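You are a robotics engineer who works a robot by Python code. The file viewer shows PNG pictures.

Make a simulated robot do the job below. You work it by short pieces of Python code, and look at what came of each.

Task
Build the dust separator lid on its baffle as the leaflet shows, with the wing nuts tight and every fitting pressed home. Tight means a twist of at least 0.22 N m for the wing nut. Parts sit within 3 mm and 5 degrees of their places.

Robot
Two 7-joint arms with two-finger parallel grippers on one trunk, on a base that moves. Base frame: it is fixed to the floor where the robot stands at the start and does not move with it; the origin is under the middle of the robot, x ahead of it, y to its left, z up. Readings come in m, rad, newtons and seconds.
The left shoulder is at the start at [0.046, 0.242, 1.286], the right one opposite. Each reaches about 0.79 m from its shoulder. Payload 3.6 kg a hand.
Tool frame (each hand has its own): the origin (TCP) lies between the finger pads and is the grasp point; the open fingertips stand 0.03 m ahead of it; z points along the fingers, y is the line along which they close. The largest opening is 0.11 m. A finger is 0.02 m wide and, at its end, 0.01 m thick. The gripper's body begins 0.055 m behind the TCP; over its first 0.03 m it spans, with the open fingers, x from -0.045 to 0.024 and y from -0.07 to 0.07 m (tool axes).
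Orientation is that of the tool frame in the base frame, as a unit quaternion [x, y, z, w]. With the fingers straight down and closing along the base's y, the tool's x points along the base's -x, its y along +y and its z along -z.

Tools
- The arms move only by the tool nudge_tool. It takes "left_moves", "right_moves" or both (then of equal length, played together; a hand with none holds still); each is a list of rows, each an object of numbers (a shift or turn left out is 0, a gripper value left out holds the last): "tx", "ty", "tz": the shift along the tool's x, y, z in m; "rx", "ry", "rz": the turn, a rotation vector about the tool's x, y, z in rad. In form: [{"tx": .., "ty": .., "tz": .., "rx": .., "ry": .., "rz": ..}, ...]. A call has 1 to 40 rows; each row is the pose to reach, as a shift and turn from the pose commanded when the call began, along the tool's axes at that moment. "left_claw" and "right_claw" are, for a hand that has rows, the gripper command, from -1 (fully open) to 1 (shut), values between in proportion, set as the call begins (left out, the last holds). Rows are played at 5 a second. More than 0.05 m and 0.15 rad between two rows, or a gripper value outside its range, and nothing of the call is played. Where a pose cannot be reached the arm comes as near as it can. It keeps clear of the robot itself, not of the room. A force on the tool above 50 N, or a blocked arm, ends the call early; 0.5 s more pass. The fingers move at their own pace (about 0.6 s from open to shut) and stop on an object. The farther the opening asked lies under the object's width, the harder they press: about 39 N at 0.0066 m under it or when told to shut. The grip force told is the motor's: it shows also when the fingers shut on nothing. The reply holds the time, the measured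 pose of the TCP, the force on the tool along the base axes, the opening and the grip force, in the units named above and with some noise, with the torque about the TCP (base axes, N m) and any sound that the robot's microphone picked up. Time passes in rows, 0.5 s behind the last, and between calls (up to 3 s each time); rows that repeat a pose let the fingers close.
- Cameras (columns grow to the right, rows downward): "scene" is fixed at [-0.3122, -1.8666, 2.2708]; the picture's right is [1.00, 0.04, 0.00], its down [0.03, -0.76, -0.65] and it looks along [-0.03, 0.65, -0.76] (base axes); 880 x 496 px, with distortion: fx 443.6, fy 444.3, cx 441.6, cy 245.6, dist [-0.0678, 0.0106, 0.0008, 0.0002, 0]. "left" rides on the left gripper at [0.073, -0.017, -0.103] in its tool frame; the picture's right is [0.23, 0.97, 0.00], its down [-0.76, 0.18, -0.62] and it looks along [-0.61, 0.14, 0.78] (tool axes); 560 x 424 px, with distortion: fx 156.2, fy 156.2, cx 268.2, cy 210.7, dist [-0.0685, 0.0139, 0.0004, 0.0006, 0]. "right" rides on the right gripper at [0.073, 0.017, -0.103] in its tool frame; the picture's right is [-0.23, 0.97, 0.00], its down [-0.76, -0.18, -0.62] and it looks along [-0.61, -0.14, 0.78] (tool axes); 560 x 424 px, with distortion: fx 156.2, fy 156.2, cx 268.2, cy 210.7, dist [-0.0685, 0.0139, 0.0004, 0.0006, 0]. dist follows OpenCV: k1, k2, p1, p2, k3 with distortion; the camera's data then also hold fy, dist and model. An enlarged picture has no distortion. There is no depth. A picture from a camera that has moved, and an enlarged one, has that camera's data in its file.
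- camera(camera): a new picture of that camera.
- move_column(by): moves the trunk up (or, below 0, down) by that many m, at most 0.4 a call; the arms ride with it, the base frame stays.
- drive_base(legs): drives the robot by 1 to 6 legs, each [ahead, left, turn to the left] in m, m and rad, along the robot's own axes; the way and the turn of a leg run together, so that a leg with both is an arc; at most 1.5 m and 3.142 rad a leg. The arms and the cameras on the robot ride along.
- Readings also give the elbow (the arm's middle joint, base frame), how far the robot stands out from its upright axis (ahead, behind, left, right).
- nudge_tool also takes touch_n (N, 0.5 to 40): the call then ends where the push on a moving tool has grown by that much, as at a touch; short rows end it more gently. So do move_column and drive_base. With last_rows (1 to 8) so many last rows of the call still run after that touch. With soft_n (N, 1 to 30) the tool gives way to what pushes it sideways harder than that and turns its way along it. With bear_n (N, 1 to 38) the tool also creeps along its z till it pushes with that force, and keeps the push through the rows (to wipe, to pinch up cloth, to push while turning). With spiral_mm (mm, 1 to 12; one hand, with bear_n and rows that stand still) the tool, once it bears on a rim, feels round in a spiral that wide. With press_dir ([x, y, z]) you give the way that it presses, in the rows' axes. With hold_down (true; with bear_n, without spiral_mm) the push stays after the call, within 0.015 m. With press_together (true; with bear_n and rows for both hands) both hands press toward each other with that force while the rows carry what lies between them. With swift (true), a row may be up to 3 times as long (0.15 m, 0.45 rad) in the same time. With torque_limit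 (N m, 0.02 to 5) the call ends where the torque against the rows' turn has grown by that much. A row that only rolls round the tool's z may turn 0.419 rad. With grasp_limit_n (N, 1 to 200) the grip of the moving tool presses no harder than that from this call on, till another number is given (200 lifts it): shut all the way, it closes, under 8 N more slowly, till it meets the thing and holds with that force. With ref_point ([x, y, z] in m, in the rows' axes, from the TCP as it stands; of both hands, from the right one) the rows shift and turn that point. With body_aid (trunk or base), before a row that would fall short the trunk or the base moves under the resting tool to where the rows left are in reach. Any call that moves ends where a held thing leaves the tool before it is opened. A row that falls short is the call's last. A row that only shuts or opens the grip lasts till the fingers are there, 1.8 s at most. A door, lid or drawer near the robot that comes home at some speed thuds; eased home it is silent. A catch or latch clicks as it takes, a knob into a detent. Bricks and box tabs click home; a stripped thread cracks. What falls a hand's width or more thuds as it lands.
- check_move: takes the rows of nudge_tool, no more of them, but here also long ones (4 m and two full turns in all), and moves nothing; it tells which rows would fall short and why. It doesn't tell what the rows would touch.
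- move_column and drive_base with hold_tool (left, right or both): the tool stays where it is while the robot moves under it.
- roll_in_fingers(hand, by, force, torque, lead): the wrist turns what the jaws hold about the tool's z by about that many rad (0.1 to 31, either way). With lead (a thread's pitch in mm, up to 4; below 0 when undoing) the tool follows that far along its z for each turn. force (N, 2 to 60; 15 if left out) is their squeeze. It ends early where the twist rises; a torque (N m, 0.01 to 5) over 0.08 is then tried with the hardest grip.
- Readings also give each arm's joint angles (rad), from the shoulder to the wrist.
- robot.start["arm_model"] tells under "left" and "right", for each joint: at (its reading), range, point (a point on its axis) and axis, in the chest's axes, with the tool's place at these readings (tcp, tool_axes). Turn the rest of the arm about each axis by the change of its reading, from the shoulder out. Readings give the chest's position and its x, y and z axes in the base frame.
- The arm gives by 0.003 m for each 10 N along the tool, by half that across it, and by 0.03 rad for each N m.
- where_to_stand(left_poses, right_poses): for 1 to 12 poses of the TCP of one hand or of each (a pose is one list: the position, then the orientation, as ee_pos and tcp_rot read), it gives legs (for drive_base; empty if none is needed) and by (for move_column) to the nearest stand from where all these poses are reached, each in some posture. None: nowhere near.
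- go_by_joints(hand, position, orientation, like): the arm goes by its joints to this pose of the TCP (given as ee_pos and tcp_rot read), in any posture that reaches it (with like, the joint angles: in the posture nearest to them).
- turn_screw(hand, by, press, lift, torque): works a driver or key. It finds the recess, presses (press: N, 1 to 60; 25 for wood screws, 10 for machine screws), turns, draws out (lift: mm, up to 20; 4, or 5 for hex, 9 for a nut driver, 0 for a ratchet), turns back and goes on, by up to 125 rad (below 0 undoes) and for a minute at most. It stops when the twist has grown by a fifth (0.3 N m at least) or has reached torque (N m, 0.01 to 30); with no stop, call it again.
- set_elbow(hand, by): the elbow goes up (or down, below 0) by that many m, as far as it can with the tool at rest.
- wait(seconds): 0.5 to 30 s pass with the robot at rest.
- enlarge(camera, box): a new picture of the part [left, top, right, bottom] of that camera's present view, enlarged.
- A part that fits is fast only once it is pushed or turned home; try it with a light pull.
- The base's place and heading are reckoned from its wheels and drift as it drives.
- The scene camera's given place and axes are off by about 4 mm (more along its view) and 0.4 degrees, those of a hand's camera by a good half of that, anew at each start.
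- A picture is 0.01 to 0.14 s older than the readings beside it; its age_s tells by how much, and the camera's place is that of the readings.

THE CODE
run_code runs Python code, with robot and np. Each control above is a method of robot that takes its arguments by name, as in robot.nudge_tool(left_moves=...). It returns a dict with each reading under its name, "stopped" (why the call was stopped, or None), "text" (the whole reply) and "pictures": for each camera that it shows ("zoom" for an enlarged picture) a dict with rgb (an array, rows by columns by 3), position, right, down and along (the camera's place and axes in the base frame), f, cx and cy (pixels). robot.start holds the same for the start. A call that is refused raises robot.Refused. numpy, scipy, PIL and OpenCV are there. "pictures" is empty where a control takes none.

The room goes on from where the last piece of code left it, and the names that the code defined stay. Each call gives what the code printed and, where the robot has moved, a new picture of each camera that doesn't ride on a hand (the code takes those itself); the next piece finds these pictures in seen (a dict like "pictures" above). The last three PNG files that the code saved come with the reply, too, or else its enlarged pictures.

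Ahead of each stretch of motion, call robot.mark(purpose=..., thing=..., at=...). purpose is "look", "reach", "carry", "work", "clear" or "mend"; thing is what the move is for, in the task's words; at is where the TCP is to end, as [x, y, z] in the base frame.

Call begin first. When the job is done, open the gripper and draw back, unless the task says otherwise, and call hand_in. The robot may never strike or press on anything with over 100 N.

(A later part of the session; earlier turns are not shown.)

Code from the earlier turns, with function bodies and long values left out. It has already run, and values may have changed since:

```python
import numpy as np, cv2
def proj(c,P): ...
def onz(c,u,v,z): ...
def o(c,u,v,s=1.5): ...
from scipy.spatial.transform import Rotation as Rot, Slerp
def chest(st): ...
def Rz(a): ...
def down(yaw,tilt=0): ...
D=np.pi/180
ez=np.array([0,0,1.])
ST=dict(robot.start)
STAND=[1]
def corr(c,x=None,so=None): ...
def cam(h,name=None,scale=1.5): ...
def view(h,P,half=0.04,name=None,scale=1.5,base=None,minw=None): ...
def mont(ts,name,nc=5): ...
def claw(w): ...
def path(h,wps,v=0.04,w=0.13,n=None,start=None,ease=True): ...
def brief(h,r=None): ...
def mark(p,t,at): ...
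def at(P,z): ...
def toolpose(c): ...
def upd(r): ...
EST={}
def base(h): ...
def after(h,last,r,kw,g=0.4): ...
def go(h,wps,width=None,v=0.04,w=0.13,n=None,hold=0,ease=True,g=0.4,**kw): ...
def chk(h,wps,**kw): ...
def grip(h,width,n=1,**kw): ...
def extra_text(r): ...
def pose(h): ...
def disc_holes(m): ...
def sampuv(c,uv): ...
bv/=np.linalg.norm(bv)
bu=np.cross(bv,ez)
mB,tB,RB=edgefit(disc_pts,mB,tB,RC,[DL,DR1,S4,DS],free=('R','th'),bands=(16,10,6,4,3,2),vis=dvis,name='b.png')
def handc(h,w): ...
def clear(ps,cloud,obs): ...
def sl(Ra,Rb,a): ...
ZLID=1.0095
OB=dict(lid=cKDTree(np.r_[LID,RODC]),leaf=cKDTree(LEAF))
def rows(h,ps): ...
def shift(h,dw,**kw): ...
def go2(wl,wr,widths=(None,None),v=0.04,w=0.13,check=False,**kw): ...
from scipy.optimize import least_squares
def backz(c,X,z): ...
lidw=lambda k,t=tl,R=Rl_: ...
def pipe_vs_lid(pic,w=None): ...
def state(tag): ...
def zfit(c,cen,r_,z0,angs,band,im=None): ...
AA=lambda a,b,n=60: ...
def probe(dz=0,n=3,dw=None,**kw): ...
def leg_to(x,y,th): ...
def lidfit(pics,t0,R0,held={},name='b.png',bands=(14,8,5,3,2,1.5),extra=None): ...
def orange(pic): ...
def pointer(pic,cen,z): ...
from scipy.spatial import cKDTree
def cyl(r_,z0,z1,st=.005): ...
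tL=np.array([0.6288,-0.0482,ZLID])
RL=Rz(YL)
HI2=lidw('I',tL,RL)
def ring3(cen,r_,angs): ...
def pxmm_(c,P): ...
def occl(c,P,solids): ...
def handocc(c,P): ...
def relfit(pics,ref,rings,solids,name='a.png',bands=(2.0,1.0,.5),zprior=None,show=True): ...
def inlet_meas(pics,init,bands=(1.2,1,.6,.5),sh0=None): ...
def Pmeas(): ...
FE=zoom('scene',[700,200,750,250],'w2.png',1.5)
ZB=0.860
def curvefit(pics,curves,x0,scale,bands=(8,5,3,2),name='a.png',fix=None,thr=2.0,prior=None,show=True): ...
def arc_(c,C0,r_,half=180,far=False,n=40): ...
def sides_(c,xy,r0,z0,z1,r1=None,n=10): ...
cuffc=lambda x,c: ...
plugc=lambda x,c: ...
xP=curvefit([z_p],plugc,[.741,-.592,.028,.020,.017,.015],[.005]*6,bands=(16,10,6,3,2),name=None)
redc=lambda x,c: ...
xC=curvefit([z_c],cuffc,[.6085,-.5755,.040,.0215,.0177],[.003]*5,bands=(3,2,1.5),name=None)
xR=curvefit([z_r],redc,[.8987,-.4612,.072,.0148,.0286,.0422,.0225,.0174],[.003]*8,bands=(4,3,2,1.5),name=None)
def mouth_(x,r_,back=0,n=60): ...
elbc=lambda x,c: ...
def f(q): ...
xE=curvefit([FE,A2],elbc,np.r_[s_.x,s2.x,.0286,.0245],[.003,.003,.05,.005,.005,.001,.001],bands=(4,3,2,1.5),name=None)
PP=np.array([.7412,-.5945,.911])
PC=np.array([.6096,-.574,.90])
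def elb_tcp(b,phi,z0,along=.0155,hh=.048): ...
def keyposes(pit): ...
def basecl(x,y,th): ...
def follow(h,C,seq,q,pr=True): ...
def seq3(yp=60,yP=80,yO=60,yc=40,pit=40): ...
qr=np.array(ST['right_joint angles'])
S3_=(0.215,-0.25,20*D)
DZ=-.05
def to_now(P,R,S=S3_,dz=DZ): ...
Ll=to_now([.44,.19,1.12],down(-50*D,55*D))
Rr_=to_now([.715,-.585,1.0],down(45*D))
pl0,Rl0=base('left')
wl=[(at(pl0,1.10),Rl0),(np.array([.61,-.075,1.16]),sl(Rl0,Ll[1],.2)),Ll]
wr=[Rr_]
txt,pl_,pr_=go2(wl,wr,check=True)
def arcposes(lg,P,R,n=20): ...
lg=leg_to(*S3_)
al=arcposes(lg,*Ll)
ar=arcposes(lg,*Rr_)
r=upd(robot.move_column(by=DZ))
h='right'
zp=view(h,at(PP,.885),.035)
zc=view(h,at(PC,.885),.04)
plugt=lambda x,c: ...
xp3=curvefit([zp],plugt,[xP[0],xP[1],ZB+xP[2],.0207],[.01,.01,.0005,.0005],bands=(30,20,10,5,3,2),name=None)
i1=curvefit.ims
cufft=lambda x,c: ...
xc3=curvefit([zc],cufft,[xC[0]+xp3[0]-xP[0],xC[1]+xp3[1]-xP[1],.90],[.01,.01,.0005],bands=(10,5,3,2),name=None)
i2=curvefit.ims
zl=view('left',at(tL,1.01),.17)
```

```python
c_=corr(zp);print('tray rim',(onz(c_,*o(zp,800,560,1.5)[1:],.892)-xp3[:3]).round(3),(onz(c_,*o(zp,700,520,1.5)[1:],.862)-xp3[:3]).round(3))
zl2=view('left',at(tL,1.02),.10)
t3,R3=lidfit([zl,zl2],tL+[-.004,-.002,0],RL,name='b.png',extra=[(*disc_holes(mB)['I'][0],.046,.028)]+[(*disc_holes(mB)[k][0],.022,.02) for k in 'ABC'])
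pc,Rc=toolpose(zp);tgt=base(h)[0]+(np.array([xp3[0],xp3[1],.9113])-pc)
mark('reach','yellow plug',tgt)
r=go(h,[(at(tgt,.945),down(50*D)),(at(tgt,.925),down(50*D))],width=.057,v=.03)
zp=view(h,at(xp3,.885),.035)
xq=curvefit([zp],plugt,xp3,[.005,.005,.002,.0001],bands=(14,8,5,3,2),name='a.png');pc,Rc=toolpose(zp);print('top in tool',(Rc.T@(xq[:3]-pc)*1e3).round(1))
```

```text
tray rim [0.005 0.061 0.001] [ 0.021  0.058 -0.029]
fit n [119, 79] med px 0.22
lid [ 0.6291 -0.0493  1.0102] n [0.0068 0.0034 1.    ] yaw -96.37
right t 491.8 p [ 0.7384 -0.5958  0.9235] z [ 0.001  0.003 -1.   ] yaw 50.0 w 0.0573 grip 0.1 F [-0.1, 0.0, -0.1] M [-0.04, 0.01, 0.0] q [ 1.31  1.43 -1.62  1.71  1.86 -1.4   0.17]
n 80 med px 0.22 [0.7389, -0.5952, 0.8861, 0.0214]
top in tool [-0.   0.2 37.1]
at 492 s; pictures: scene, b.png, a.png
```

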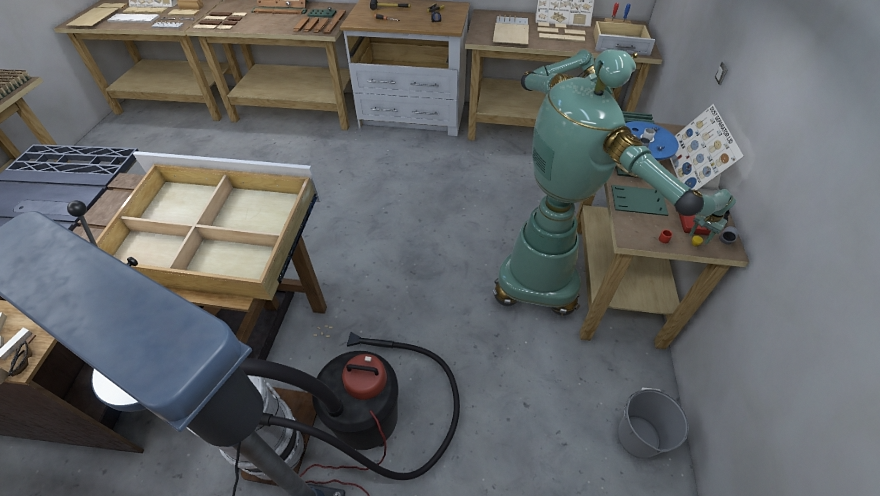

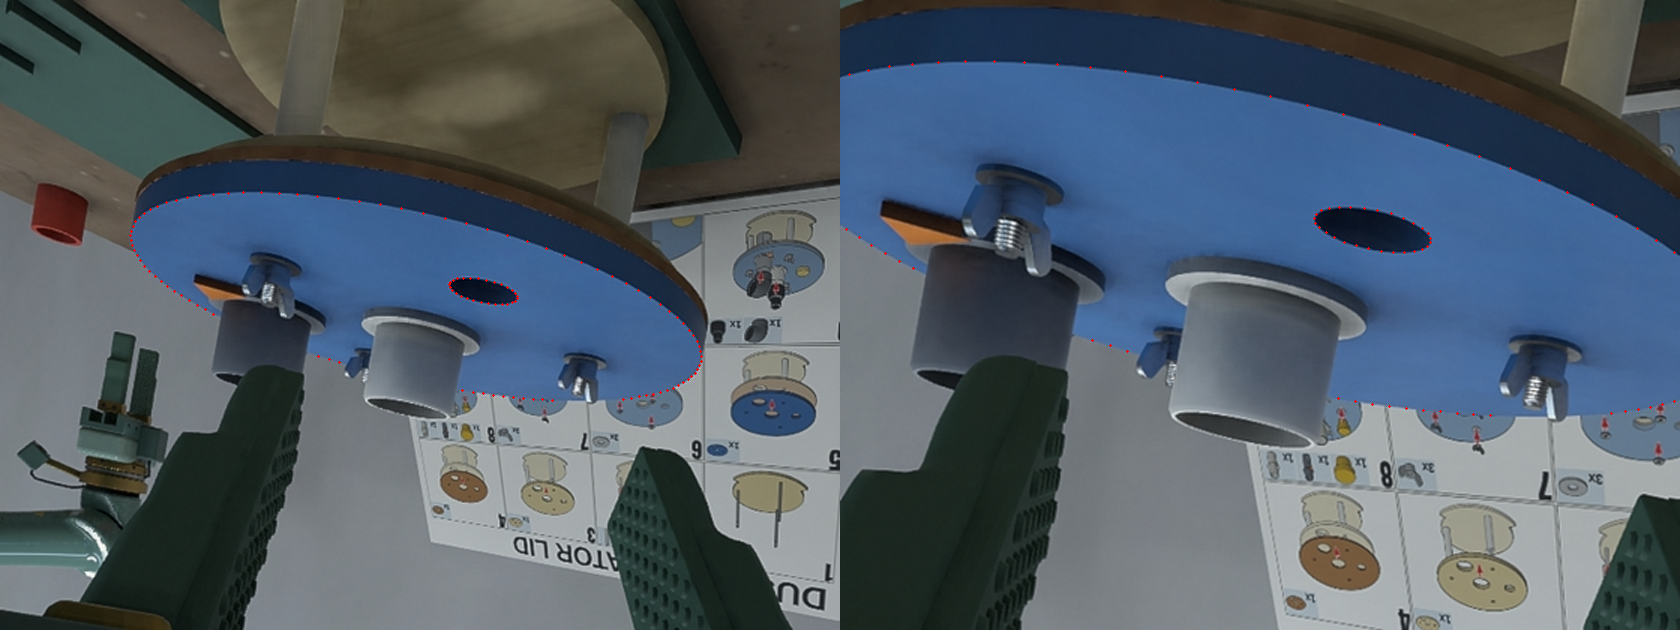

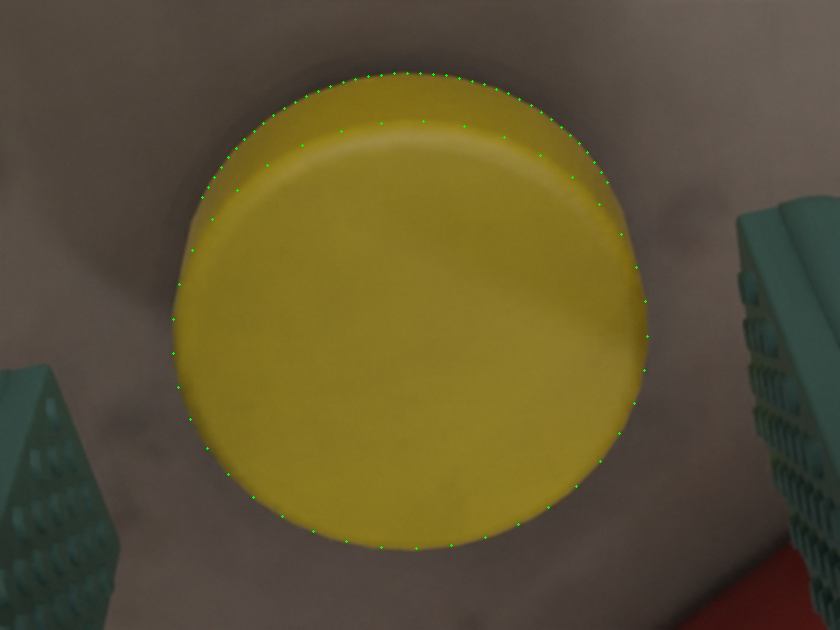

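```python
plugz=lambda x,c:plugt([x[0],x[1],.8908,x[2]],c)
xq=curvefit([zp],plugz,[xp3[0],xp3[1],.0207],[.005,.005,.001],bands=(10,6,3,2),show=False);d_=np.array([xq[0],xq[1],.9113])-pc;print(d_*1e3)
r=shift(h,d_,v=.008)
r=grip(h,0.0,n=2)
zp=view(h,at(xp3,.885),.035);pc,Rc=toolpose(zp)
xq=curvefit([zp],plugz,xq,[.005,.005,.001],bands=(10,6,3,2),name='a.png');TP=Rc.T@(np.array([xq[0],xq[1],.8908])-pc);print('top in tool',(TP*1e3).round(1))
```

```text
n 80 med px 0.23 [0.737, -0.5967, 0.0206]
[ -1.9853637   -1.22697196 -11.93377301]
right t 492.7 p [ 0.7359 -0.5982  0.9134] z [-0.     0.003 -1.   ] yaw 49.9 w 0.0573 grip 0.1 F [0.4, -0.9, 0.2] M [-0.03, 0.0, -0.03] q [ 1.29  1.42 -1.63  1.7   1.84 -1.36  0.15]
right t 493.7 p [ 0.7379 -0.5974  0.9126] z [-0.002  0.001 -1.   ] yaw 49.9 w 0.0398 grip 39.4 F [-1.0, -0.1, 1.0] M [0.01, 0.01, 0.0] q [ 1.29  1.42 -1.63  1.69  1.84 -1.36  0.15]
n 60 med px 0.15 [0.7388, -0.5965, 0.0209]
top in tool [-1.6 -0.  22. ]
at 494 s; pictures: scene, a.png
```

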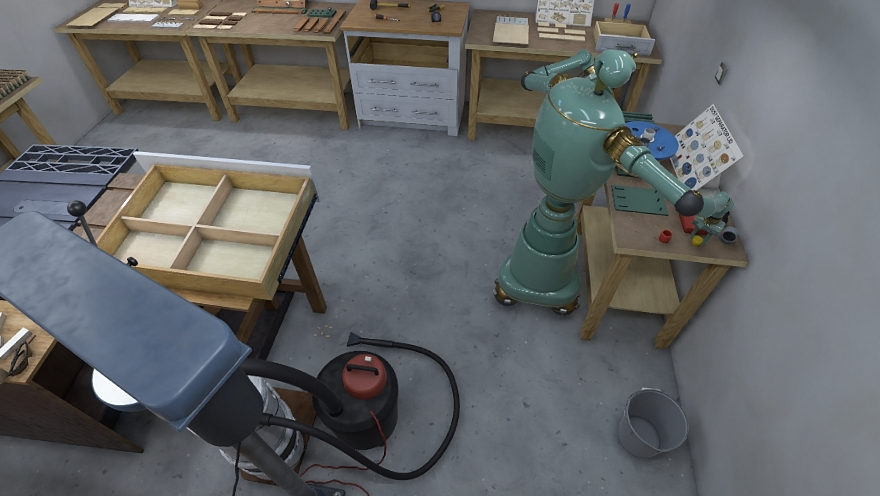

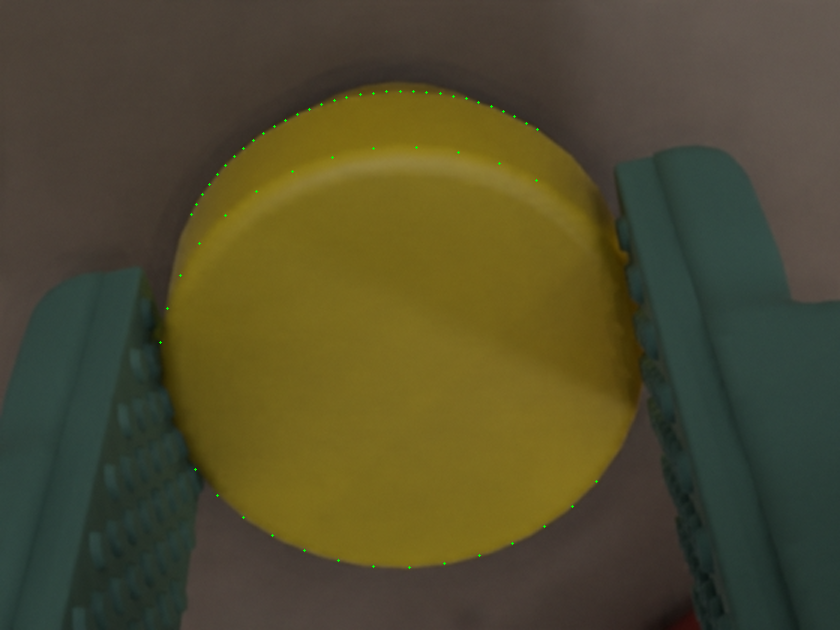

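```python
tL=np.array([0.6280,-0.0492,ZLID]);YL=-96.4*D;RL=Rz(YL);HP=lidw('P',tL,RL);HI3=lidw('I',tL,RL)
OB['white']=cKDTree(np.r_[cyl(.025,0,.045),cyl(.033,0,.005)]+tL);OB['inlet']=cKDTree(np.r_[cyl(.025,0,.045),cyl(.033,0,.005)]+HI3)
RPl=down(50*D);PE=at(HP,1.078)-RPl@[TP[0],TP[1],0];p0=base(h)[0]
wps=[(at(p0,.97),RPl),(np.array([.715,-.42,1.09]),RPl),(np.array([.66,-.18,1.145]),RPl),(np.array([.606,-.005,1.135]),RPl),(at(PE,1.10),RPl),(PE,RPl)]
ps_=path(h,wps,start=base(h));print(len(ps_),clear(ps_,np.r_[cyl(.021,.022,.034),cyl(.015,.034,.054),handc(h,.04)],OB));chk(h,wps)
def goL(h,wps,lw,**kw):
    ps=path(h,wps,start=base(h));r=upd(robot.nudge_tool(right_moves=rows(h,ps),left_moves=[{}]*len(ps),left_claw=claw(lw),**kw));after(h,ps[-1],r,kw);brief(h);extra_text(r);return r
```

```text
21 {'lid': 0.015, 'leaf': 0.157, 'rack': 0.154, 'white': 0.021, 'nuts': 0.052, 'inlet': 0.043}
every row is in reach
at 494 s; pictures: scene
```

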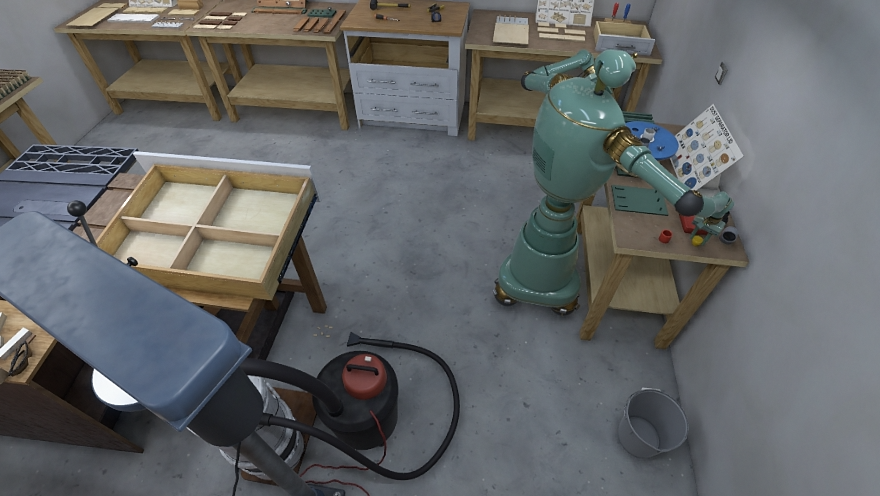

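```python
mark('carry','yellow plug',at(HP,1.043))
r=goL(h,wps,0.11)
za=view('left',at(HP,1.03),0.045,'w1.png');zb=view('right',at(HP,1.02),0.06,'w2.png')
```

```text
right t 498.4 p [0.5928 0.0272 1.0791] z [-0.002  0.    -1.   ] yaw 49.9 w 0.0398 grip 39.0 F [0.3, -0.1, -0.9] M [0.01, 0.01, 0.02] q [ 1.74 -0.29 -1.63  1.    2.27 -1.86  1.34]
at 498 s; pictures: scene, w1.png, w2.png
```

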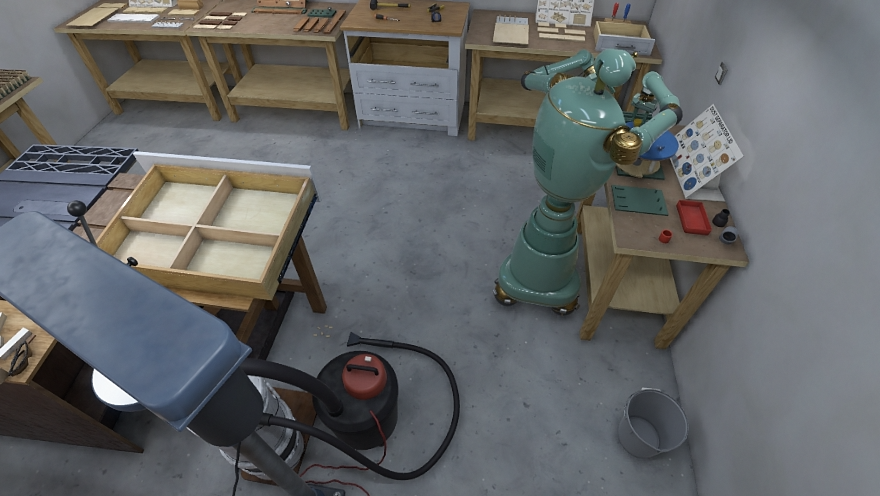

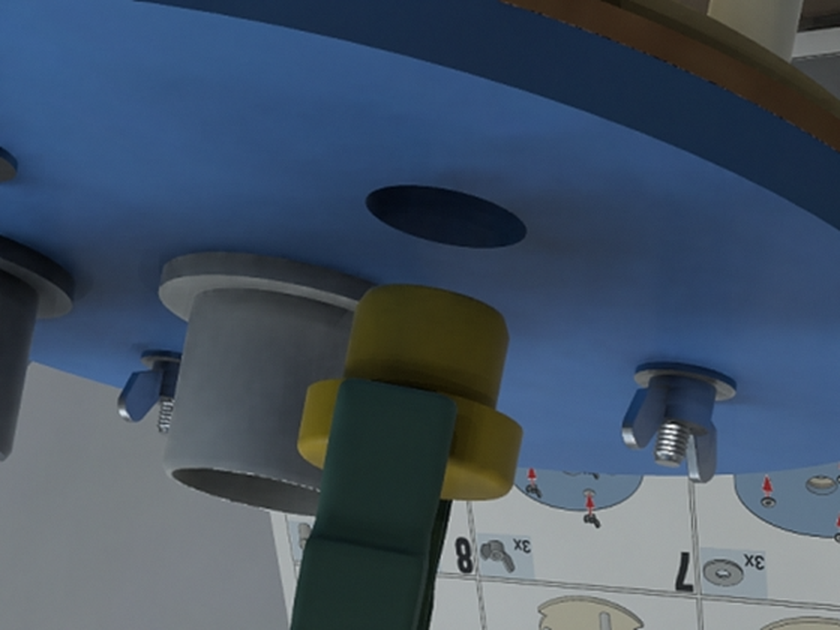

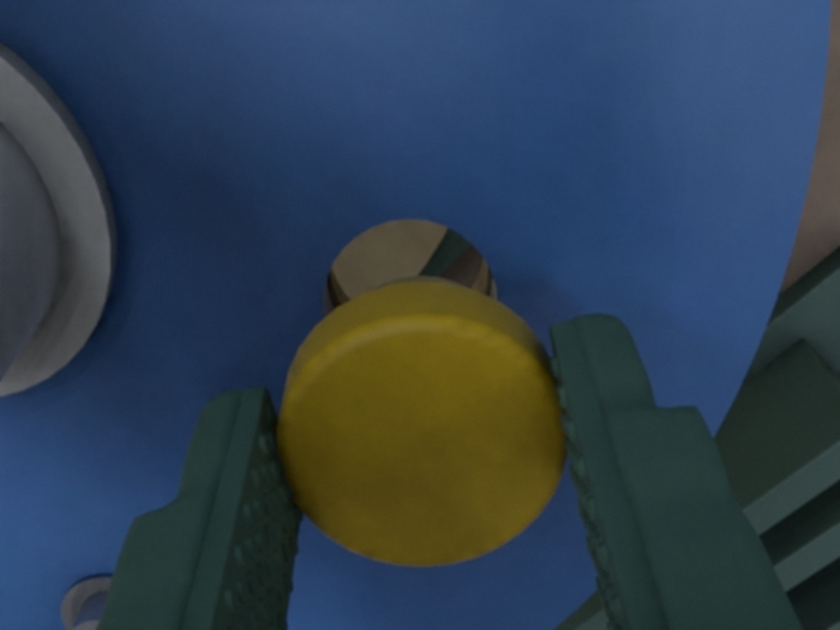

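```python
def recenter(pic,refs,bands=(14,8,4,2),thr=2.0,dbg=None):
    """refs(c)-> polylines of known things; shifts the picture's principal point so that they fit"""
    q=dict(pic);q.pop('_g',None);c=corr(q);sh=np.zeros(2);Hh,Ww=c['rgb'].shape[:2];Ps=refs(c)
    for band in bands:
        A=[];B=[];W=[]
        for P in Ps:
            uv=proj(c,P)+sh;d=np.gradient(uv,axis=0);nn=np.c_[-d[:,1],d[:,0]];nn/=np.linalg.norm(nn,axis=1)[:,None]+1e-12
            ok=(uv[:,0]>4)&(uv[:,0]<Ww-5)&(uv[:,1]>4)&(uv[:,1]<Hh-5)&~handocc(c,P);s=np.linspace(-band,band,int(8*band)+1);X=uv[:,None]+s[None,:,None]*nn[:,None]
            g=np.linalg.norm(sampuv(c,X+.7*nn[:,None])-sampuv(c,X-.7*nn[:,None]),axis=-1);jj=(g*np.exp(-.5*(s/band/1.2)**2)).argmax(1);gm=g[np.arange(len(P)),jj];k=ok&(gm>thr)&(jj>0)&(jj<len(s)-1)
            A.append(nn[k]);B.append(s[jj][k]);W.append(np.minimum(1,gm[k]/10)**.5)
        A=np.vstack(A);B=np.concatenate(B);W=np.concatenate(W);s_=least_squares(lambda x:np.r_[W*(A@x-B),x*.01],[0,0],loss='cauchy',f_scale=max(.5,band/4));sh+=s_.x
    q['cx']=pic['cx']+sh[0];q['cy']=pic['cy']+sh[1];print(' recenter',pic['name'],sh.round(1),'n',len(B),'med %.2f'%np.median(np.abs(s_.fun)));return q
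def tilted(x,P0):
    # x: centre of the part's reference point, lean tx,ty ; P0 local points
    Rt=Rot.from_rotvec([-x[4],x[3],0]).as_matrix();return np.array(x[:3])+P0@Rt.T
def loc(c,x): return dict(position=c['position']-np.array(x[:3]))
def plug_curves(x,c):
    l=loc(c,x)
    if c['name']=='left': L=sides_(l,[0,0],.015,.004,.017)+sides_(l,[0,0],.0207,.0225,.029)+[arc_(l,[0,0,0],.0134,60)]+[arc_(l,[0,0,.020],.0207,85)[-12:],arc_(l,[0,0,.020],.0207,85)[:6]]
    else: L=[arc_(l,[0,0,.0311],.0203,70,far=True),arc_(l,[0,0,.020],.0207,65)[:10],arc_(l,[0,0,.020],.0207,65)[-10:]]
    return [tilted(x,P) for P in L]
def plug_meas(za,zb,x0,hole=True,bands=(8,5,3,2)):
    a=recenter(za,lambda c:[arc_(c,HP,.0156,180 if hole else 70)])
    b=recenter(zb,lambda c:([arc_(c,HP,.0156,65)] if hole else [])+[ring3(tL+[0,0,.005],.033,np.radians(np.linspace(80,170,40)))]*(0 if hole else 1))
    x=curvefit([a,b],plug_curves,x0,[.005,.005,.005,.05,.05],bands=bands);print('bottom - hole mm',((x[:3]-HP)*1e3).round(2),'lean deg',np.degrees(x[3:]).round(2));return x
xpl=plug_meas(za,zb,np.r_[HP+[0,0,.0165],0,0])
```

```text
recenter left [2.6 1.2] n 40 med 0.22
 recenter right [-6.6  5.8] n 40 med 0.02
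n 138 med px 0.25 [0.5915, 0.0291, 1.027, -0.0028, 0.0075]
bottom - hole mm [ 0.19  1.61 17.47] lean deg [-0.16  0.43]
at 498 s; pictures: a.png
```

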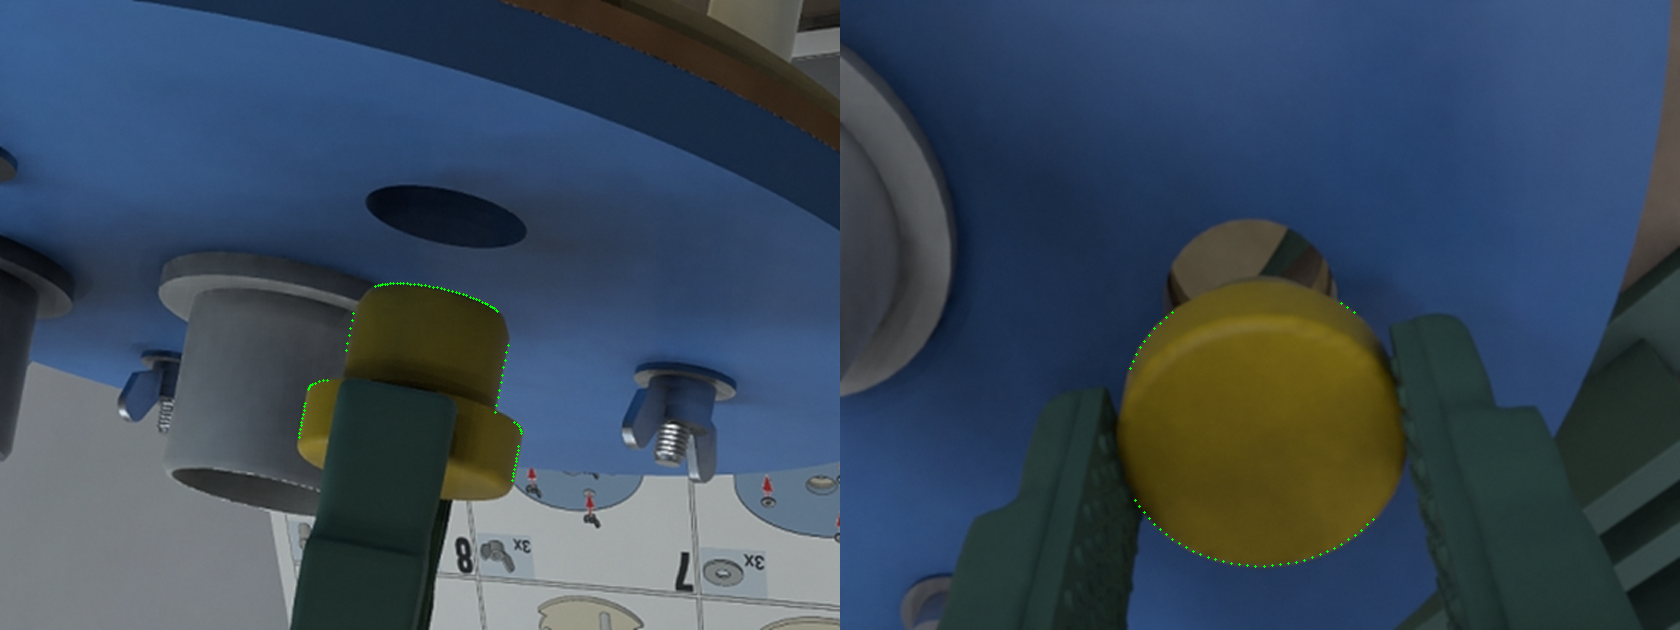

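```python
p0,R0=base(h);d_=HP-xpl[:3];q0=p0+[d_[0],d_[1],0]
r=go(h,[(q0+[0,0,-.012],R0),(q0+[0,0,-.0355],R0)],v=0.006,touch_n=10);print(r.get('stopped'))
za=view('left',at(HP,1.02),0.04,'w1.png')
```

```text
right t 500.3 p [0.5925 0.0258 1.0427] z [ 0.001  0.001 -1.   ] yaw 49.9 w 0.0398 grip 38.8 F [1.5, -1.2, 2.9] M [0.0, -0.1, -0.01] q [ 1.67 -0.28 -1.66  1.01  2.19 -1.8   1.32]
None
at 500 s; pictures: scene, w1.png
```

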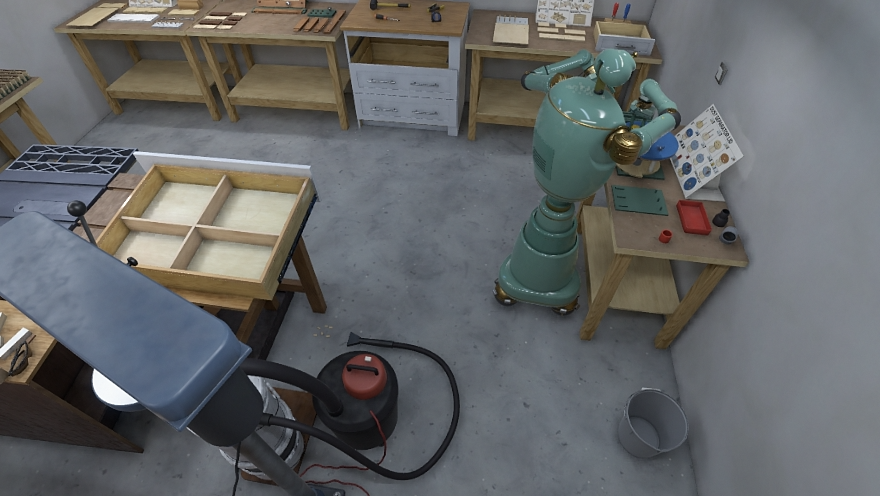

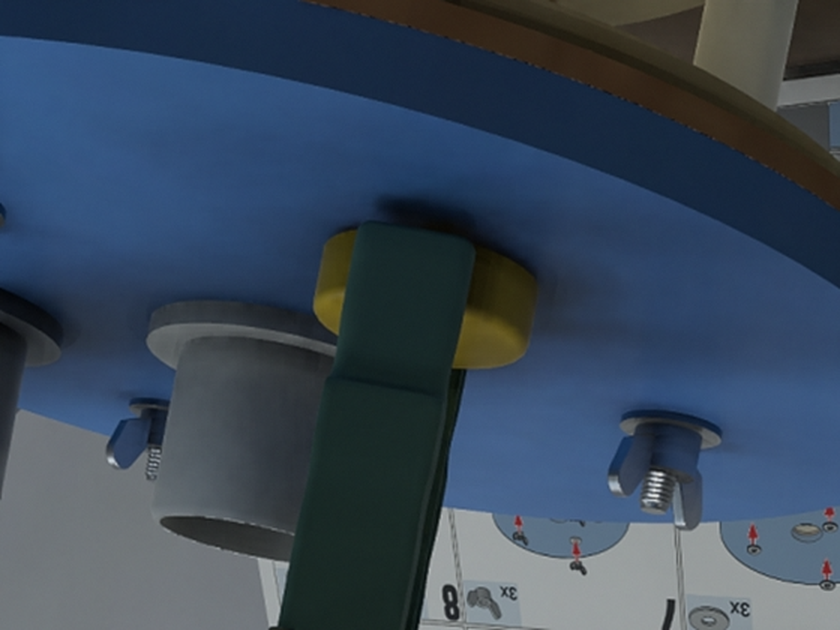

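```python
def ramp(dzs,dirw=(0,0,-1),**kw):
    R=pose(h)[1];d=R.T@np.array(dirw,float);rs=[dict(tx=float(d[0]*z),ty=float(d[1]*z),tz=float(d[2]*z)) for z in np.array(dzs)*1e-3]
    r=upd(robot.nudge_tool(**{h+'_moves':rs},**kw));EST.clear()
    s=[l for l in r['text'].split('\n') if 'heard' in l];print('t',r['time_s'],'p',r[h+'_ee_pos'],'F',r.get(h+'_mean force'),r[h+'_wrist_force'],'M',r[h+'_moment'],s,r.get('stopped'));return r
mark('work','yellow plug',at(HP,1.0415))
r=ramp([.7,1.4,2.2,4,6,7,7,7])
za=view('left',at(HP,1.02),0.04,'w1.png')
```

```text
t 501.9 p [0.5934, 0.0249, 1.042] F [4.97, -0.09, 16.58] [5.3, -0.9, 16.4] M [-0.06, -0.01, 0.01] ['heard: snap'] None
at 502 s; pictures: scene, w1.png
```

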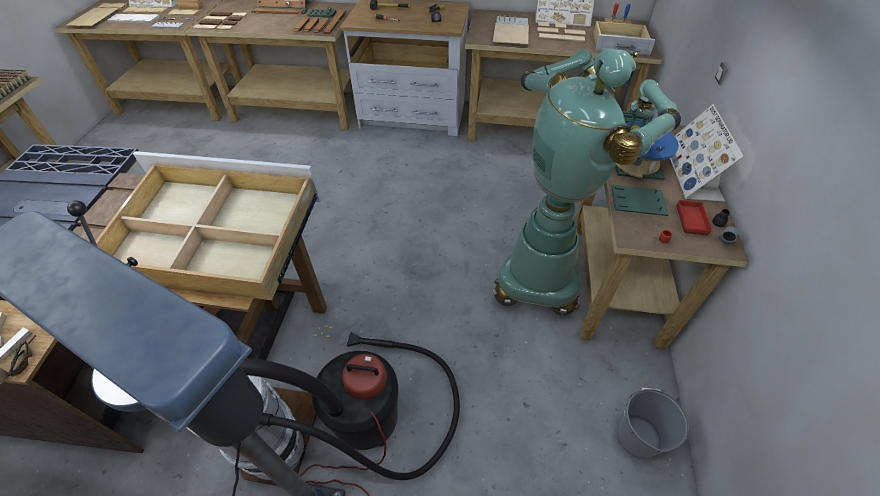

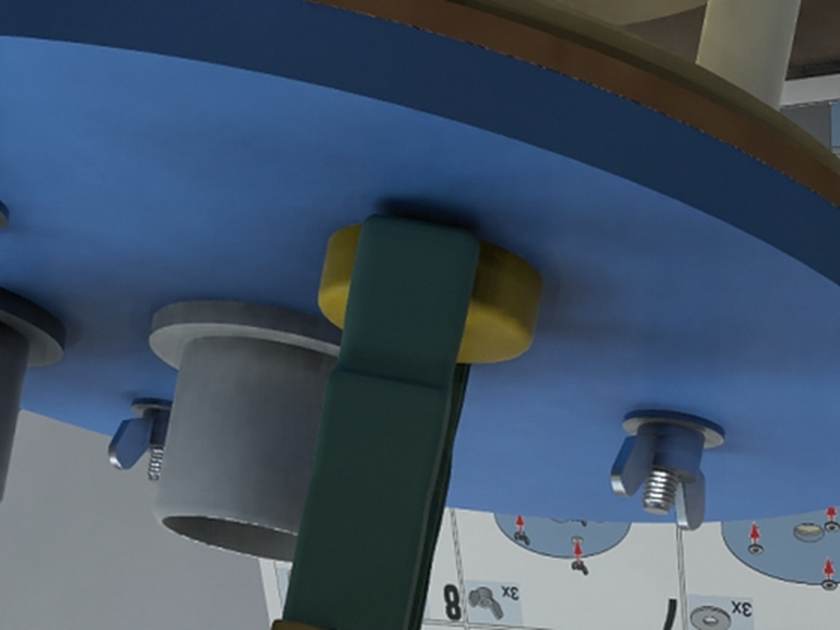

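```python
lidrefs=lambda c:[arc_(c,tL,.1495,25),arc_(c,tL+[0,0,.005],.033,80)[:20],sides_(c,tL[:2],.025,ZLID+.012,ZLID+.04)[0]]
def capfit(pic,z0=0.0):
    a=recenter(pic,lidrefs,bands=(8,5,3,2));v_=corr(a)['position']-HP;n_=np.array([-v_[1],v_[0],0]);n_/=np.linalg.norm(n_)
    def cv(x,c):
        C0=HP+x[0]*n_+[0,0,x[1]];return sides_(c,C0[:2],.0207,C0[2]+.003,C0[2]+.009)+[arc_(c,C0,.0207,80),arc_(c,C0+[0,0,.0113],.020,60,far=True)]
    return curvefit([a],cv,[0,z0],[.003,.003],bands=(6,4,2))
print(capfit(za)*1e3)
```

```text
recenter left [3.2 1.7] n 49 med 0.53
n 49 med px 0.23 [0.0002, -0.0]
[ 0.21623718 -0.03584062]
at 502 s; pictures: a.png
```

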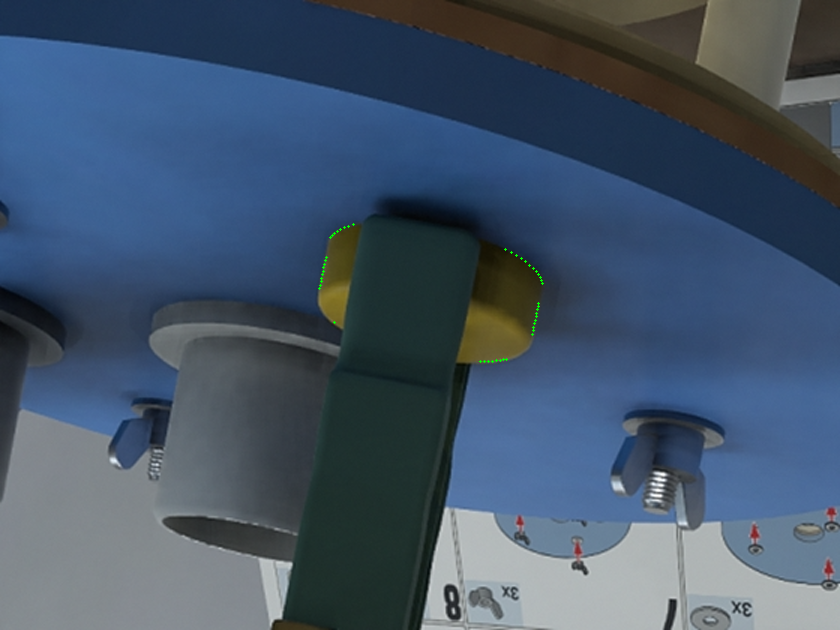

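```python
r=ramp([3,3,3,0,-3,-5,-6,-6.8,-7.4,-7.4,-7.4,-7.4])
```

```text
t 504.4 p [0.5933, 0.0249, 1.042] F [3.78, -0.88, -1.06] [3.9, -0.4, -1.2] M [0.02, -0.09, 0.04] [] None
at 504 s; pictures: scene
```

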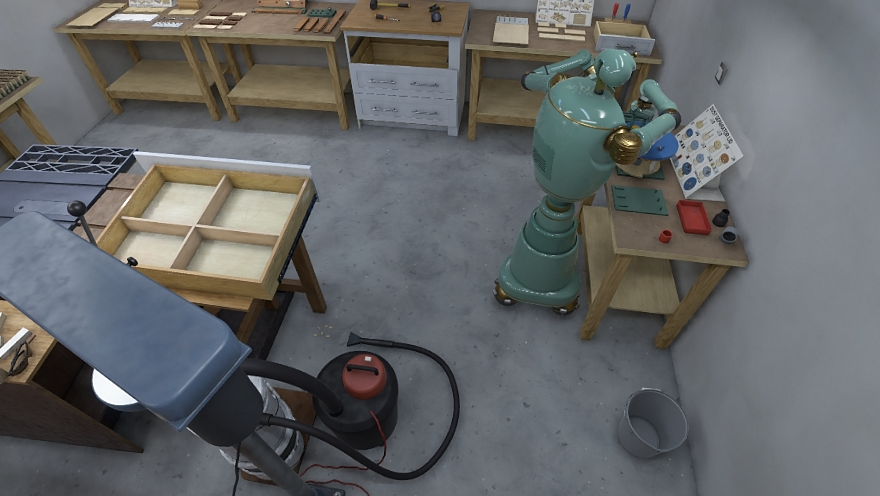

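```python
r=probe(-.0011,4,dw=[.0005,0,0])
if 'pop' not in r['text']:
    mark('clear','yellow plug',at(HP,1.10))
    r=grip(h,0.056,n=4)
```

```text
t 505.3 p [0.5933, 0.025, 1.042] F [1.38, -3.58, -3.24] [1.9, -4.0, -2.6] M [0.02, -0.03, 0.02] [] None
right t 507.5 p [0.5935 0.0253 1.0416] z [-0.  0. -1.] yaw 50.0 w 0.056 grip 0.1 F [0.1, -0.3, 0.2] M [0.0, -0.02, 0.01] q [ 1.66 -0.28 -1.66  1.01  2.18 -1.8   1.32]
at 508 s; pictures: scene
```

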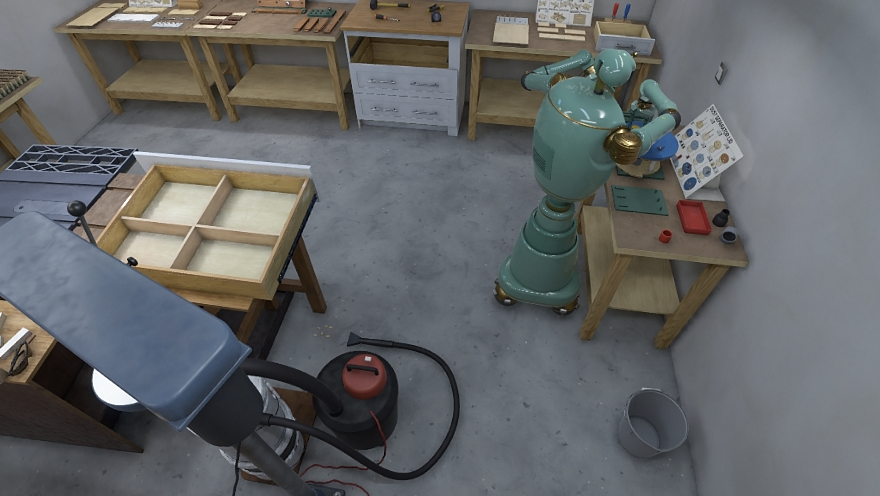

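```python
DR=np.array([-.0035,-.002,0]);PR3=np.array([xR[0],xR[1],.934])+DR;p0,R0=base(h)
wps=[(at(p0,1.09),R0),(np.array([.635,-.06,1.135]),down(44*D)),(np.array([.73,-.30,1.12]),down(20*D)),(np.array([.865,-.455,1.04]),down(-3*D)),(at(PR3,.985),down(-6*D))]
OB['wall']=cKDTree(np.array([1.012*bu+v*bv+[0,0,z] for v in np.arange(-.7,.1,.005) for z in np.arange(.86,1.35,.005)]))
ps_=path(h,wps,start=base(h));print(len(ps_),clear(ps_[2:],handc(h,.056),OB));t=robot.check_move(right_moves=rows(h,ps_))['text'];print(t)
if t.startswith('every row'):
    mark('reach','black reducer',PR3)
    r=go(h,wps)
    zr=view(h,at(PR3,.90),.05);ze=view(h,np.array([.875,-.58,.91]),.065)
    mont([cv2.resize(zr['rgb'],(840,630)),cv2.resize(ze['rgb'],(840,630))],'a.png',2)
```

```text
19 {'lid': 0.034, 'leaf': 0.053, 'rack': 0.209, 'white': 0.036, 'nuts': 0.069, 'inlet': 0.059, 'wall': 0.029}
every row is in reach
right t 512.4 p [ 0.8924 -0.4623  0.9896] z [-0.004  0.001 -1.   ] yaw -6.0 w 0.056 grip 0.1 F [-0.8, 0.1, 0.0] M [0.0, -0.02, 0.0] q [ 1.55  0.79 -1.65  0.98  2.1  -1.68  1.14]
at 512 s; pictures: scene, a.png
```

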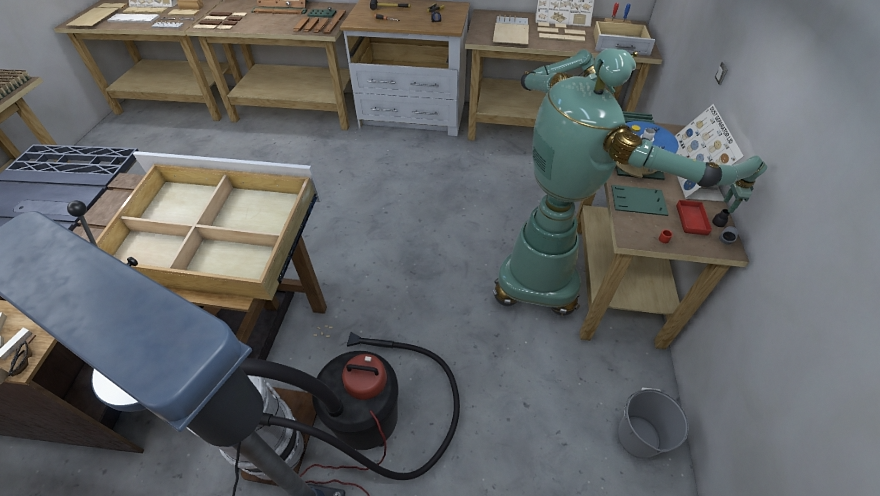

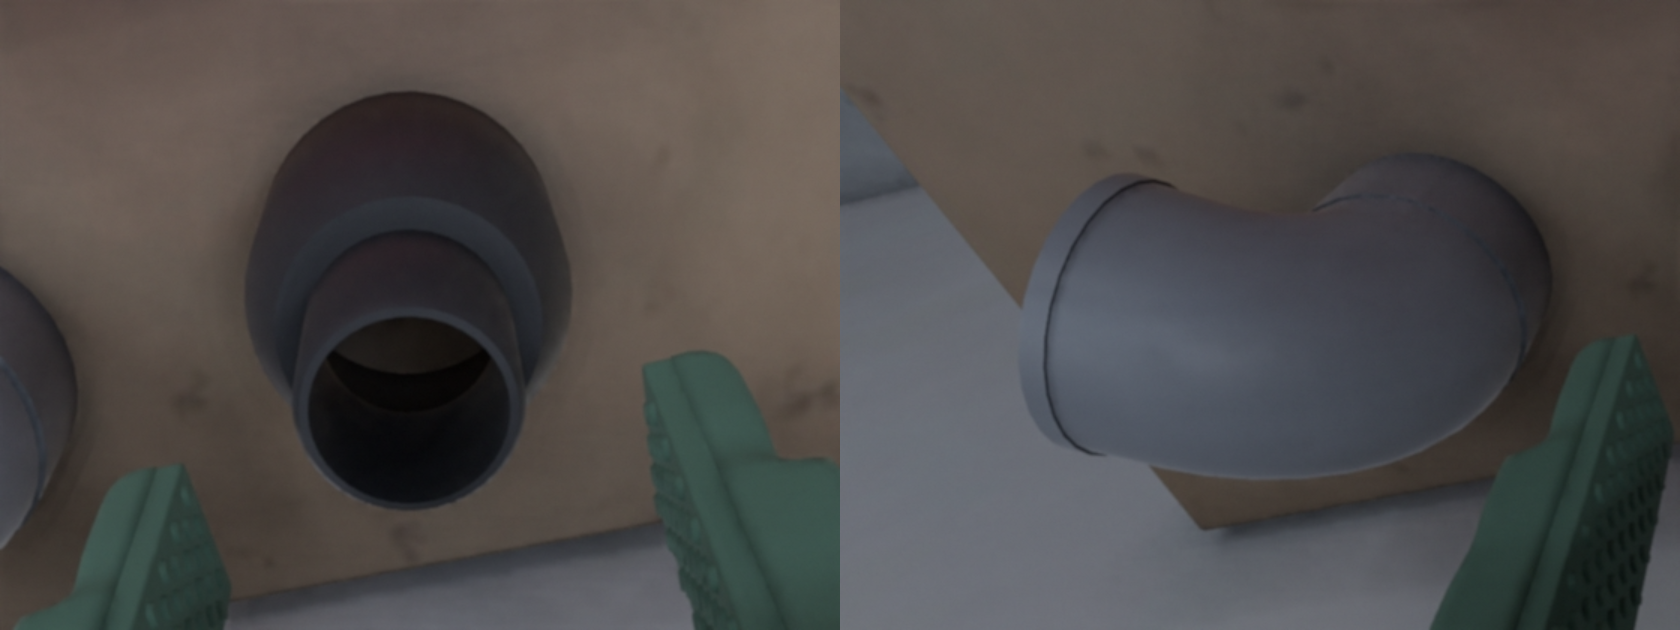

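```python
def red_top(x,c): return [arc_(c,[x[0],x[1],x[2]],.0152),arc_(c,[x[0],x[1],x[2]-.0726],.0286,60),arc_(c,[x[0],x[1],x[2]-.0304],.0225,90),arc_(c,[x[0],x[1],x[2]-.0304],.0175,70)]
xr3=curvefit([zr],red_top,[PR3[0],PR3[1],ZB+.0726],[.005,.005,.002],bands=(14,8,5,3,2),name=None);i1=curvefit.ims
print('drift',(xr3[:2]-xR[:2])*1e3)
def elb_model(x,c,zb=ZB):
    # x: bx,by,phi,a,hz,ro,hs(socket height),rt(tube radius),lm(mouth ring length)
    bx,by,ph,a,hz,ro,hs,rt,lm=x;d=np.array([np.cos(ph),np.sin(ph),0]);s=np.array([-d[1],d[0],0]);B=np.array([bx,by,zb]);cp=c['position'];L=[]
    if cp[2]>zb: L.append(arc_(c,B,ro,70))
    Cm=B+a*d+hz*ez;v=cp-Cm;a0=np.arctan2(v@ez,v@s);front=v@d>0
    A=a0+np.radians(np.linspace(-180,180,60) if front else np.linspace(-75,75,40));ring=lambda C0,r_,A:C0+r_*(np.cos(A)[:,None]*s+np.sin(A)[:,None]*ez)
    L.append(ring(Cm,ro,A))
    if front: L.append(ring(Cm,.0251,A))
    else: L.append(ring(Cm-lm*d,ro,A))
    Rx,Rh=a-lm,hz-hs;t=np.linspace(.1,np.pi/2-.05,20);C=B+hs*ez+Rx*(1-np.cos(t))[:,None]*d+Rh*np.sin(t)[:,None]*ez;T=Rx*np.sin(t)[:,None]*d+Rh*np.cos(t)[:,None]*ez;T/=np.linalg.norm(T,axis=1)[:,None]
    V=cp-C;Vp=V-(V*T).sum(1)[:,None]*T;dist=np.linalg.norm(Vp,axis=1)[:,None];e1=Vp/dist;e2=np.cross(T,e1);cs_=rt/dist
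    if not front:
        for sg in (1,-1): L.append((C+rt*(cs_*e1+sg*np.sqrt(1-cs_**2)*e2))[7:])
        L.append(arc_(c,B+hs*ez,ro,60))
    return L
x0=[xE[0]+xr3[0]-xR[0],xE[1]+xr3[1]-xR[1],xE[2],.044,.0566,.0288,.022,.028,.006]
curvefit([ze],elb_model,x0,[1e-9]*9,bands=(2,),name=None);mont(i1+curvefit.ims,'a.png',2)
```

```text
n 152 med px 0.22 [0.8954, -0.4655, 0.9342]
drift [-3.30096644 -4.32105028]
n 92 med px 0.36 [0.8885, -0.5671, -2.2164, 0.044, 0.0566, 0.0288, 0.022, 0.028, 0.006]
at 512 s; pictures: a.png
```

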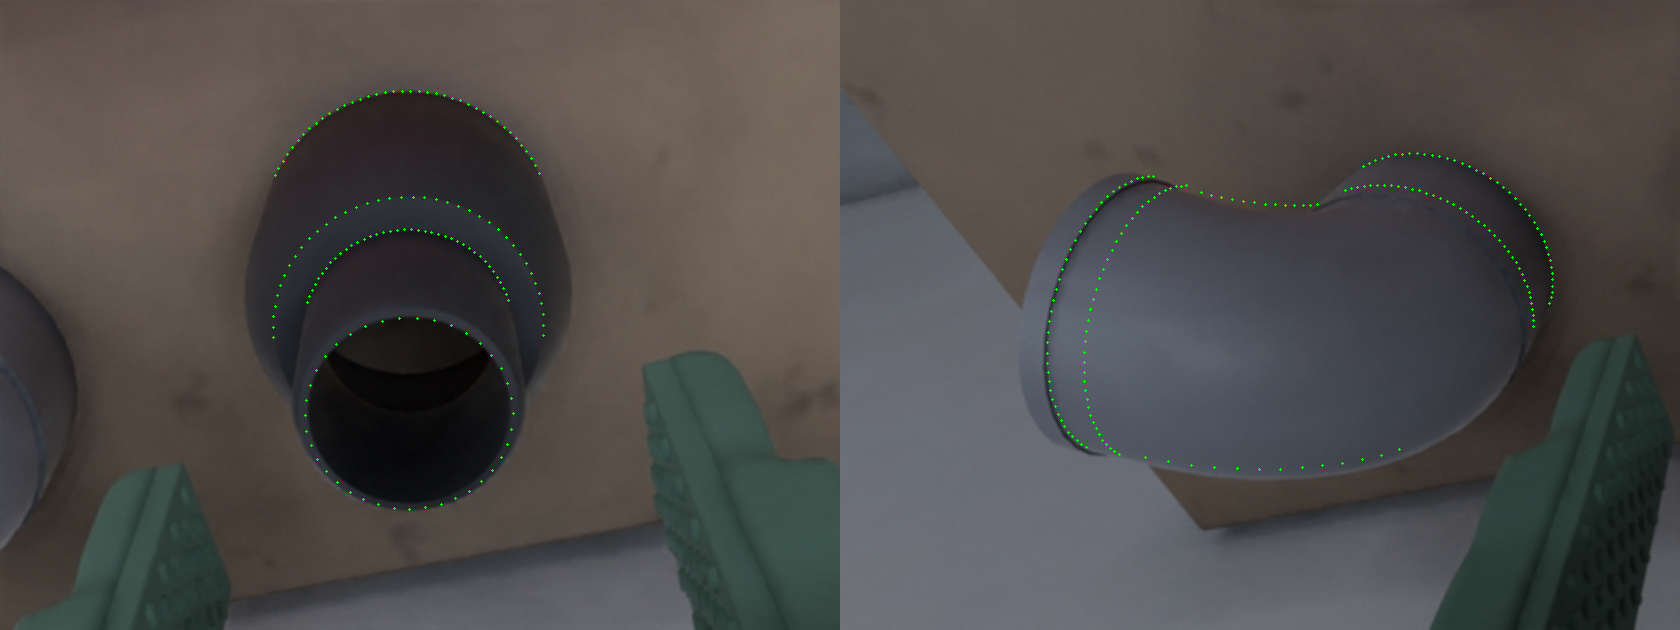

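```python
def red_xy(x,c,zt=ZB+.0726): return [arc_(c,[x[0],x[1],zt],.0152,90),arc_(c,[x[0],x[1],zt-.0726],.0286,60),arc_(c,[x[0],x[1],zt-.0304],.0225,90),arc_(c,[x[0],x[1],zt-.0304],.0175,70)]
xr3=curvefit([zr],red_xy,xr3[:2],[.005,.005],bands=(5,3,2),name=None);i1=curvefit.ims
def elb2(x,c):
    y=np.array(x[:9]);
    if c['name']=='scene': y[0]+=x[9];y[1]+=x[10]
    return elb_model(y,c)
x0=[.8885,-.5671,xE[2],.0475,.0585,.0288,.027,.028,.005,.0033,.0043]
xe=curvefit([ze,FE],elb2,x0,[.003,.003,.05,.005,.005,.0005,.005,.001,.003,.002,.002],bands=(8,6,4,3,2,1.5),name=None);print(np.degrees(xe[2]));mont(i1+curvefit.ims,'a.png',2)
c_=corr(ze);Wl=[onz(c_,*o(ze,u,v,1.5)[1:],ZB) for u,v in ((365,529),(500,505),(650,476))];print('bench back edge u',[round(float(a@bu),4) for a in Wl],Wl[0].round(3))
```

```text
n 158 med px 0.22 [0.8958, -0.4657]
n 326 med px 0.06 [0.8881, -0.567, -2.2216, 0.047, 0.059, 0.0288, 0.0316, 0.0278, 0.004, 0.0038, 0.0045]
-127.28560946074951
bench back edge u [1.0091, 1.0099, 1.01] [ 0.943 -0.69   0.86 ]
at 512 s; pictures: a.png
```

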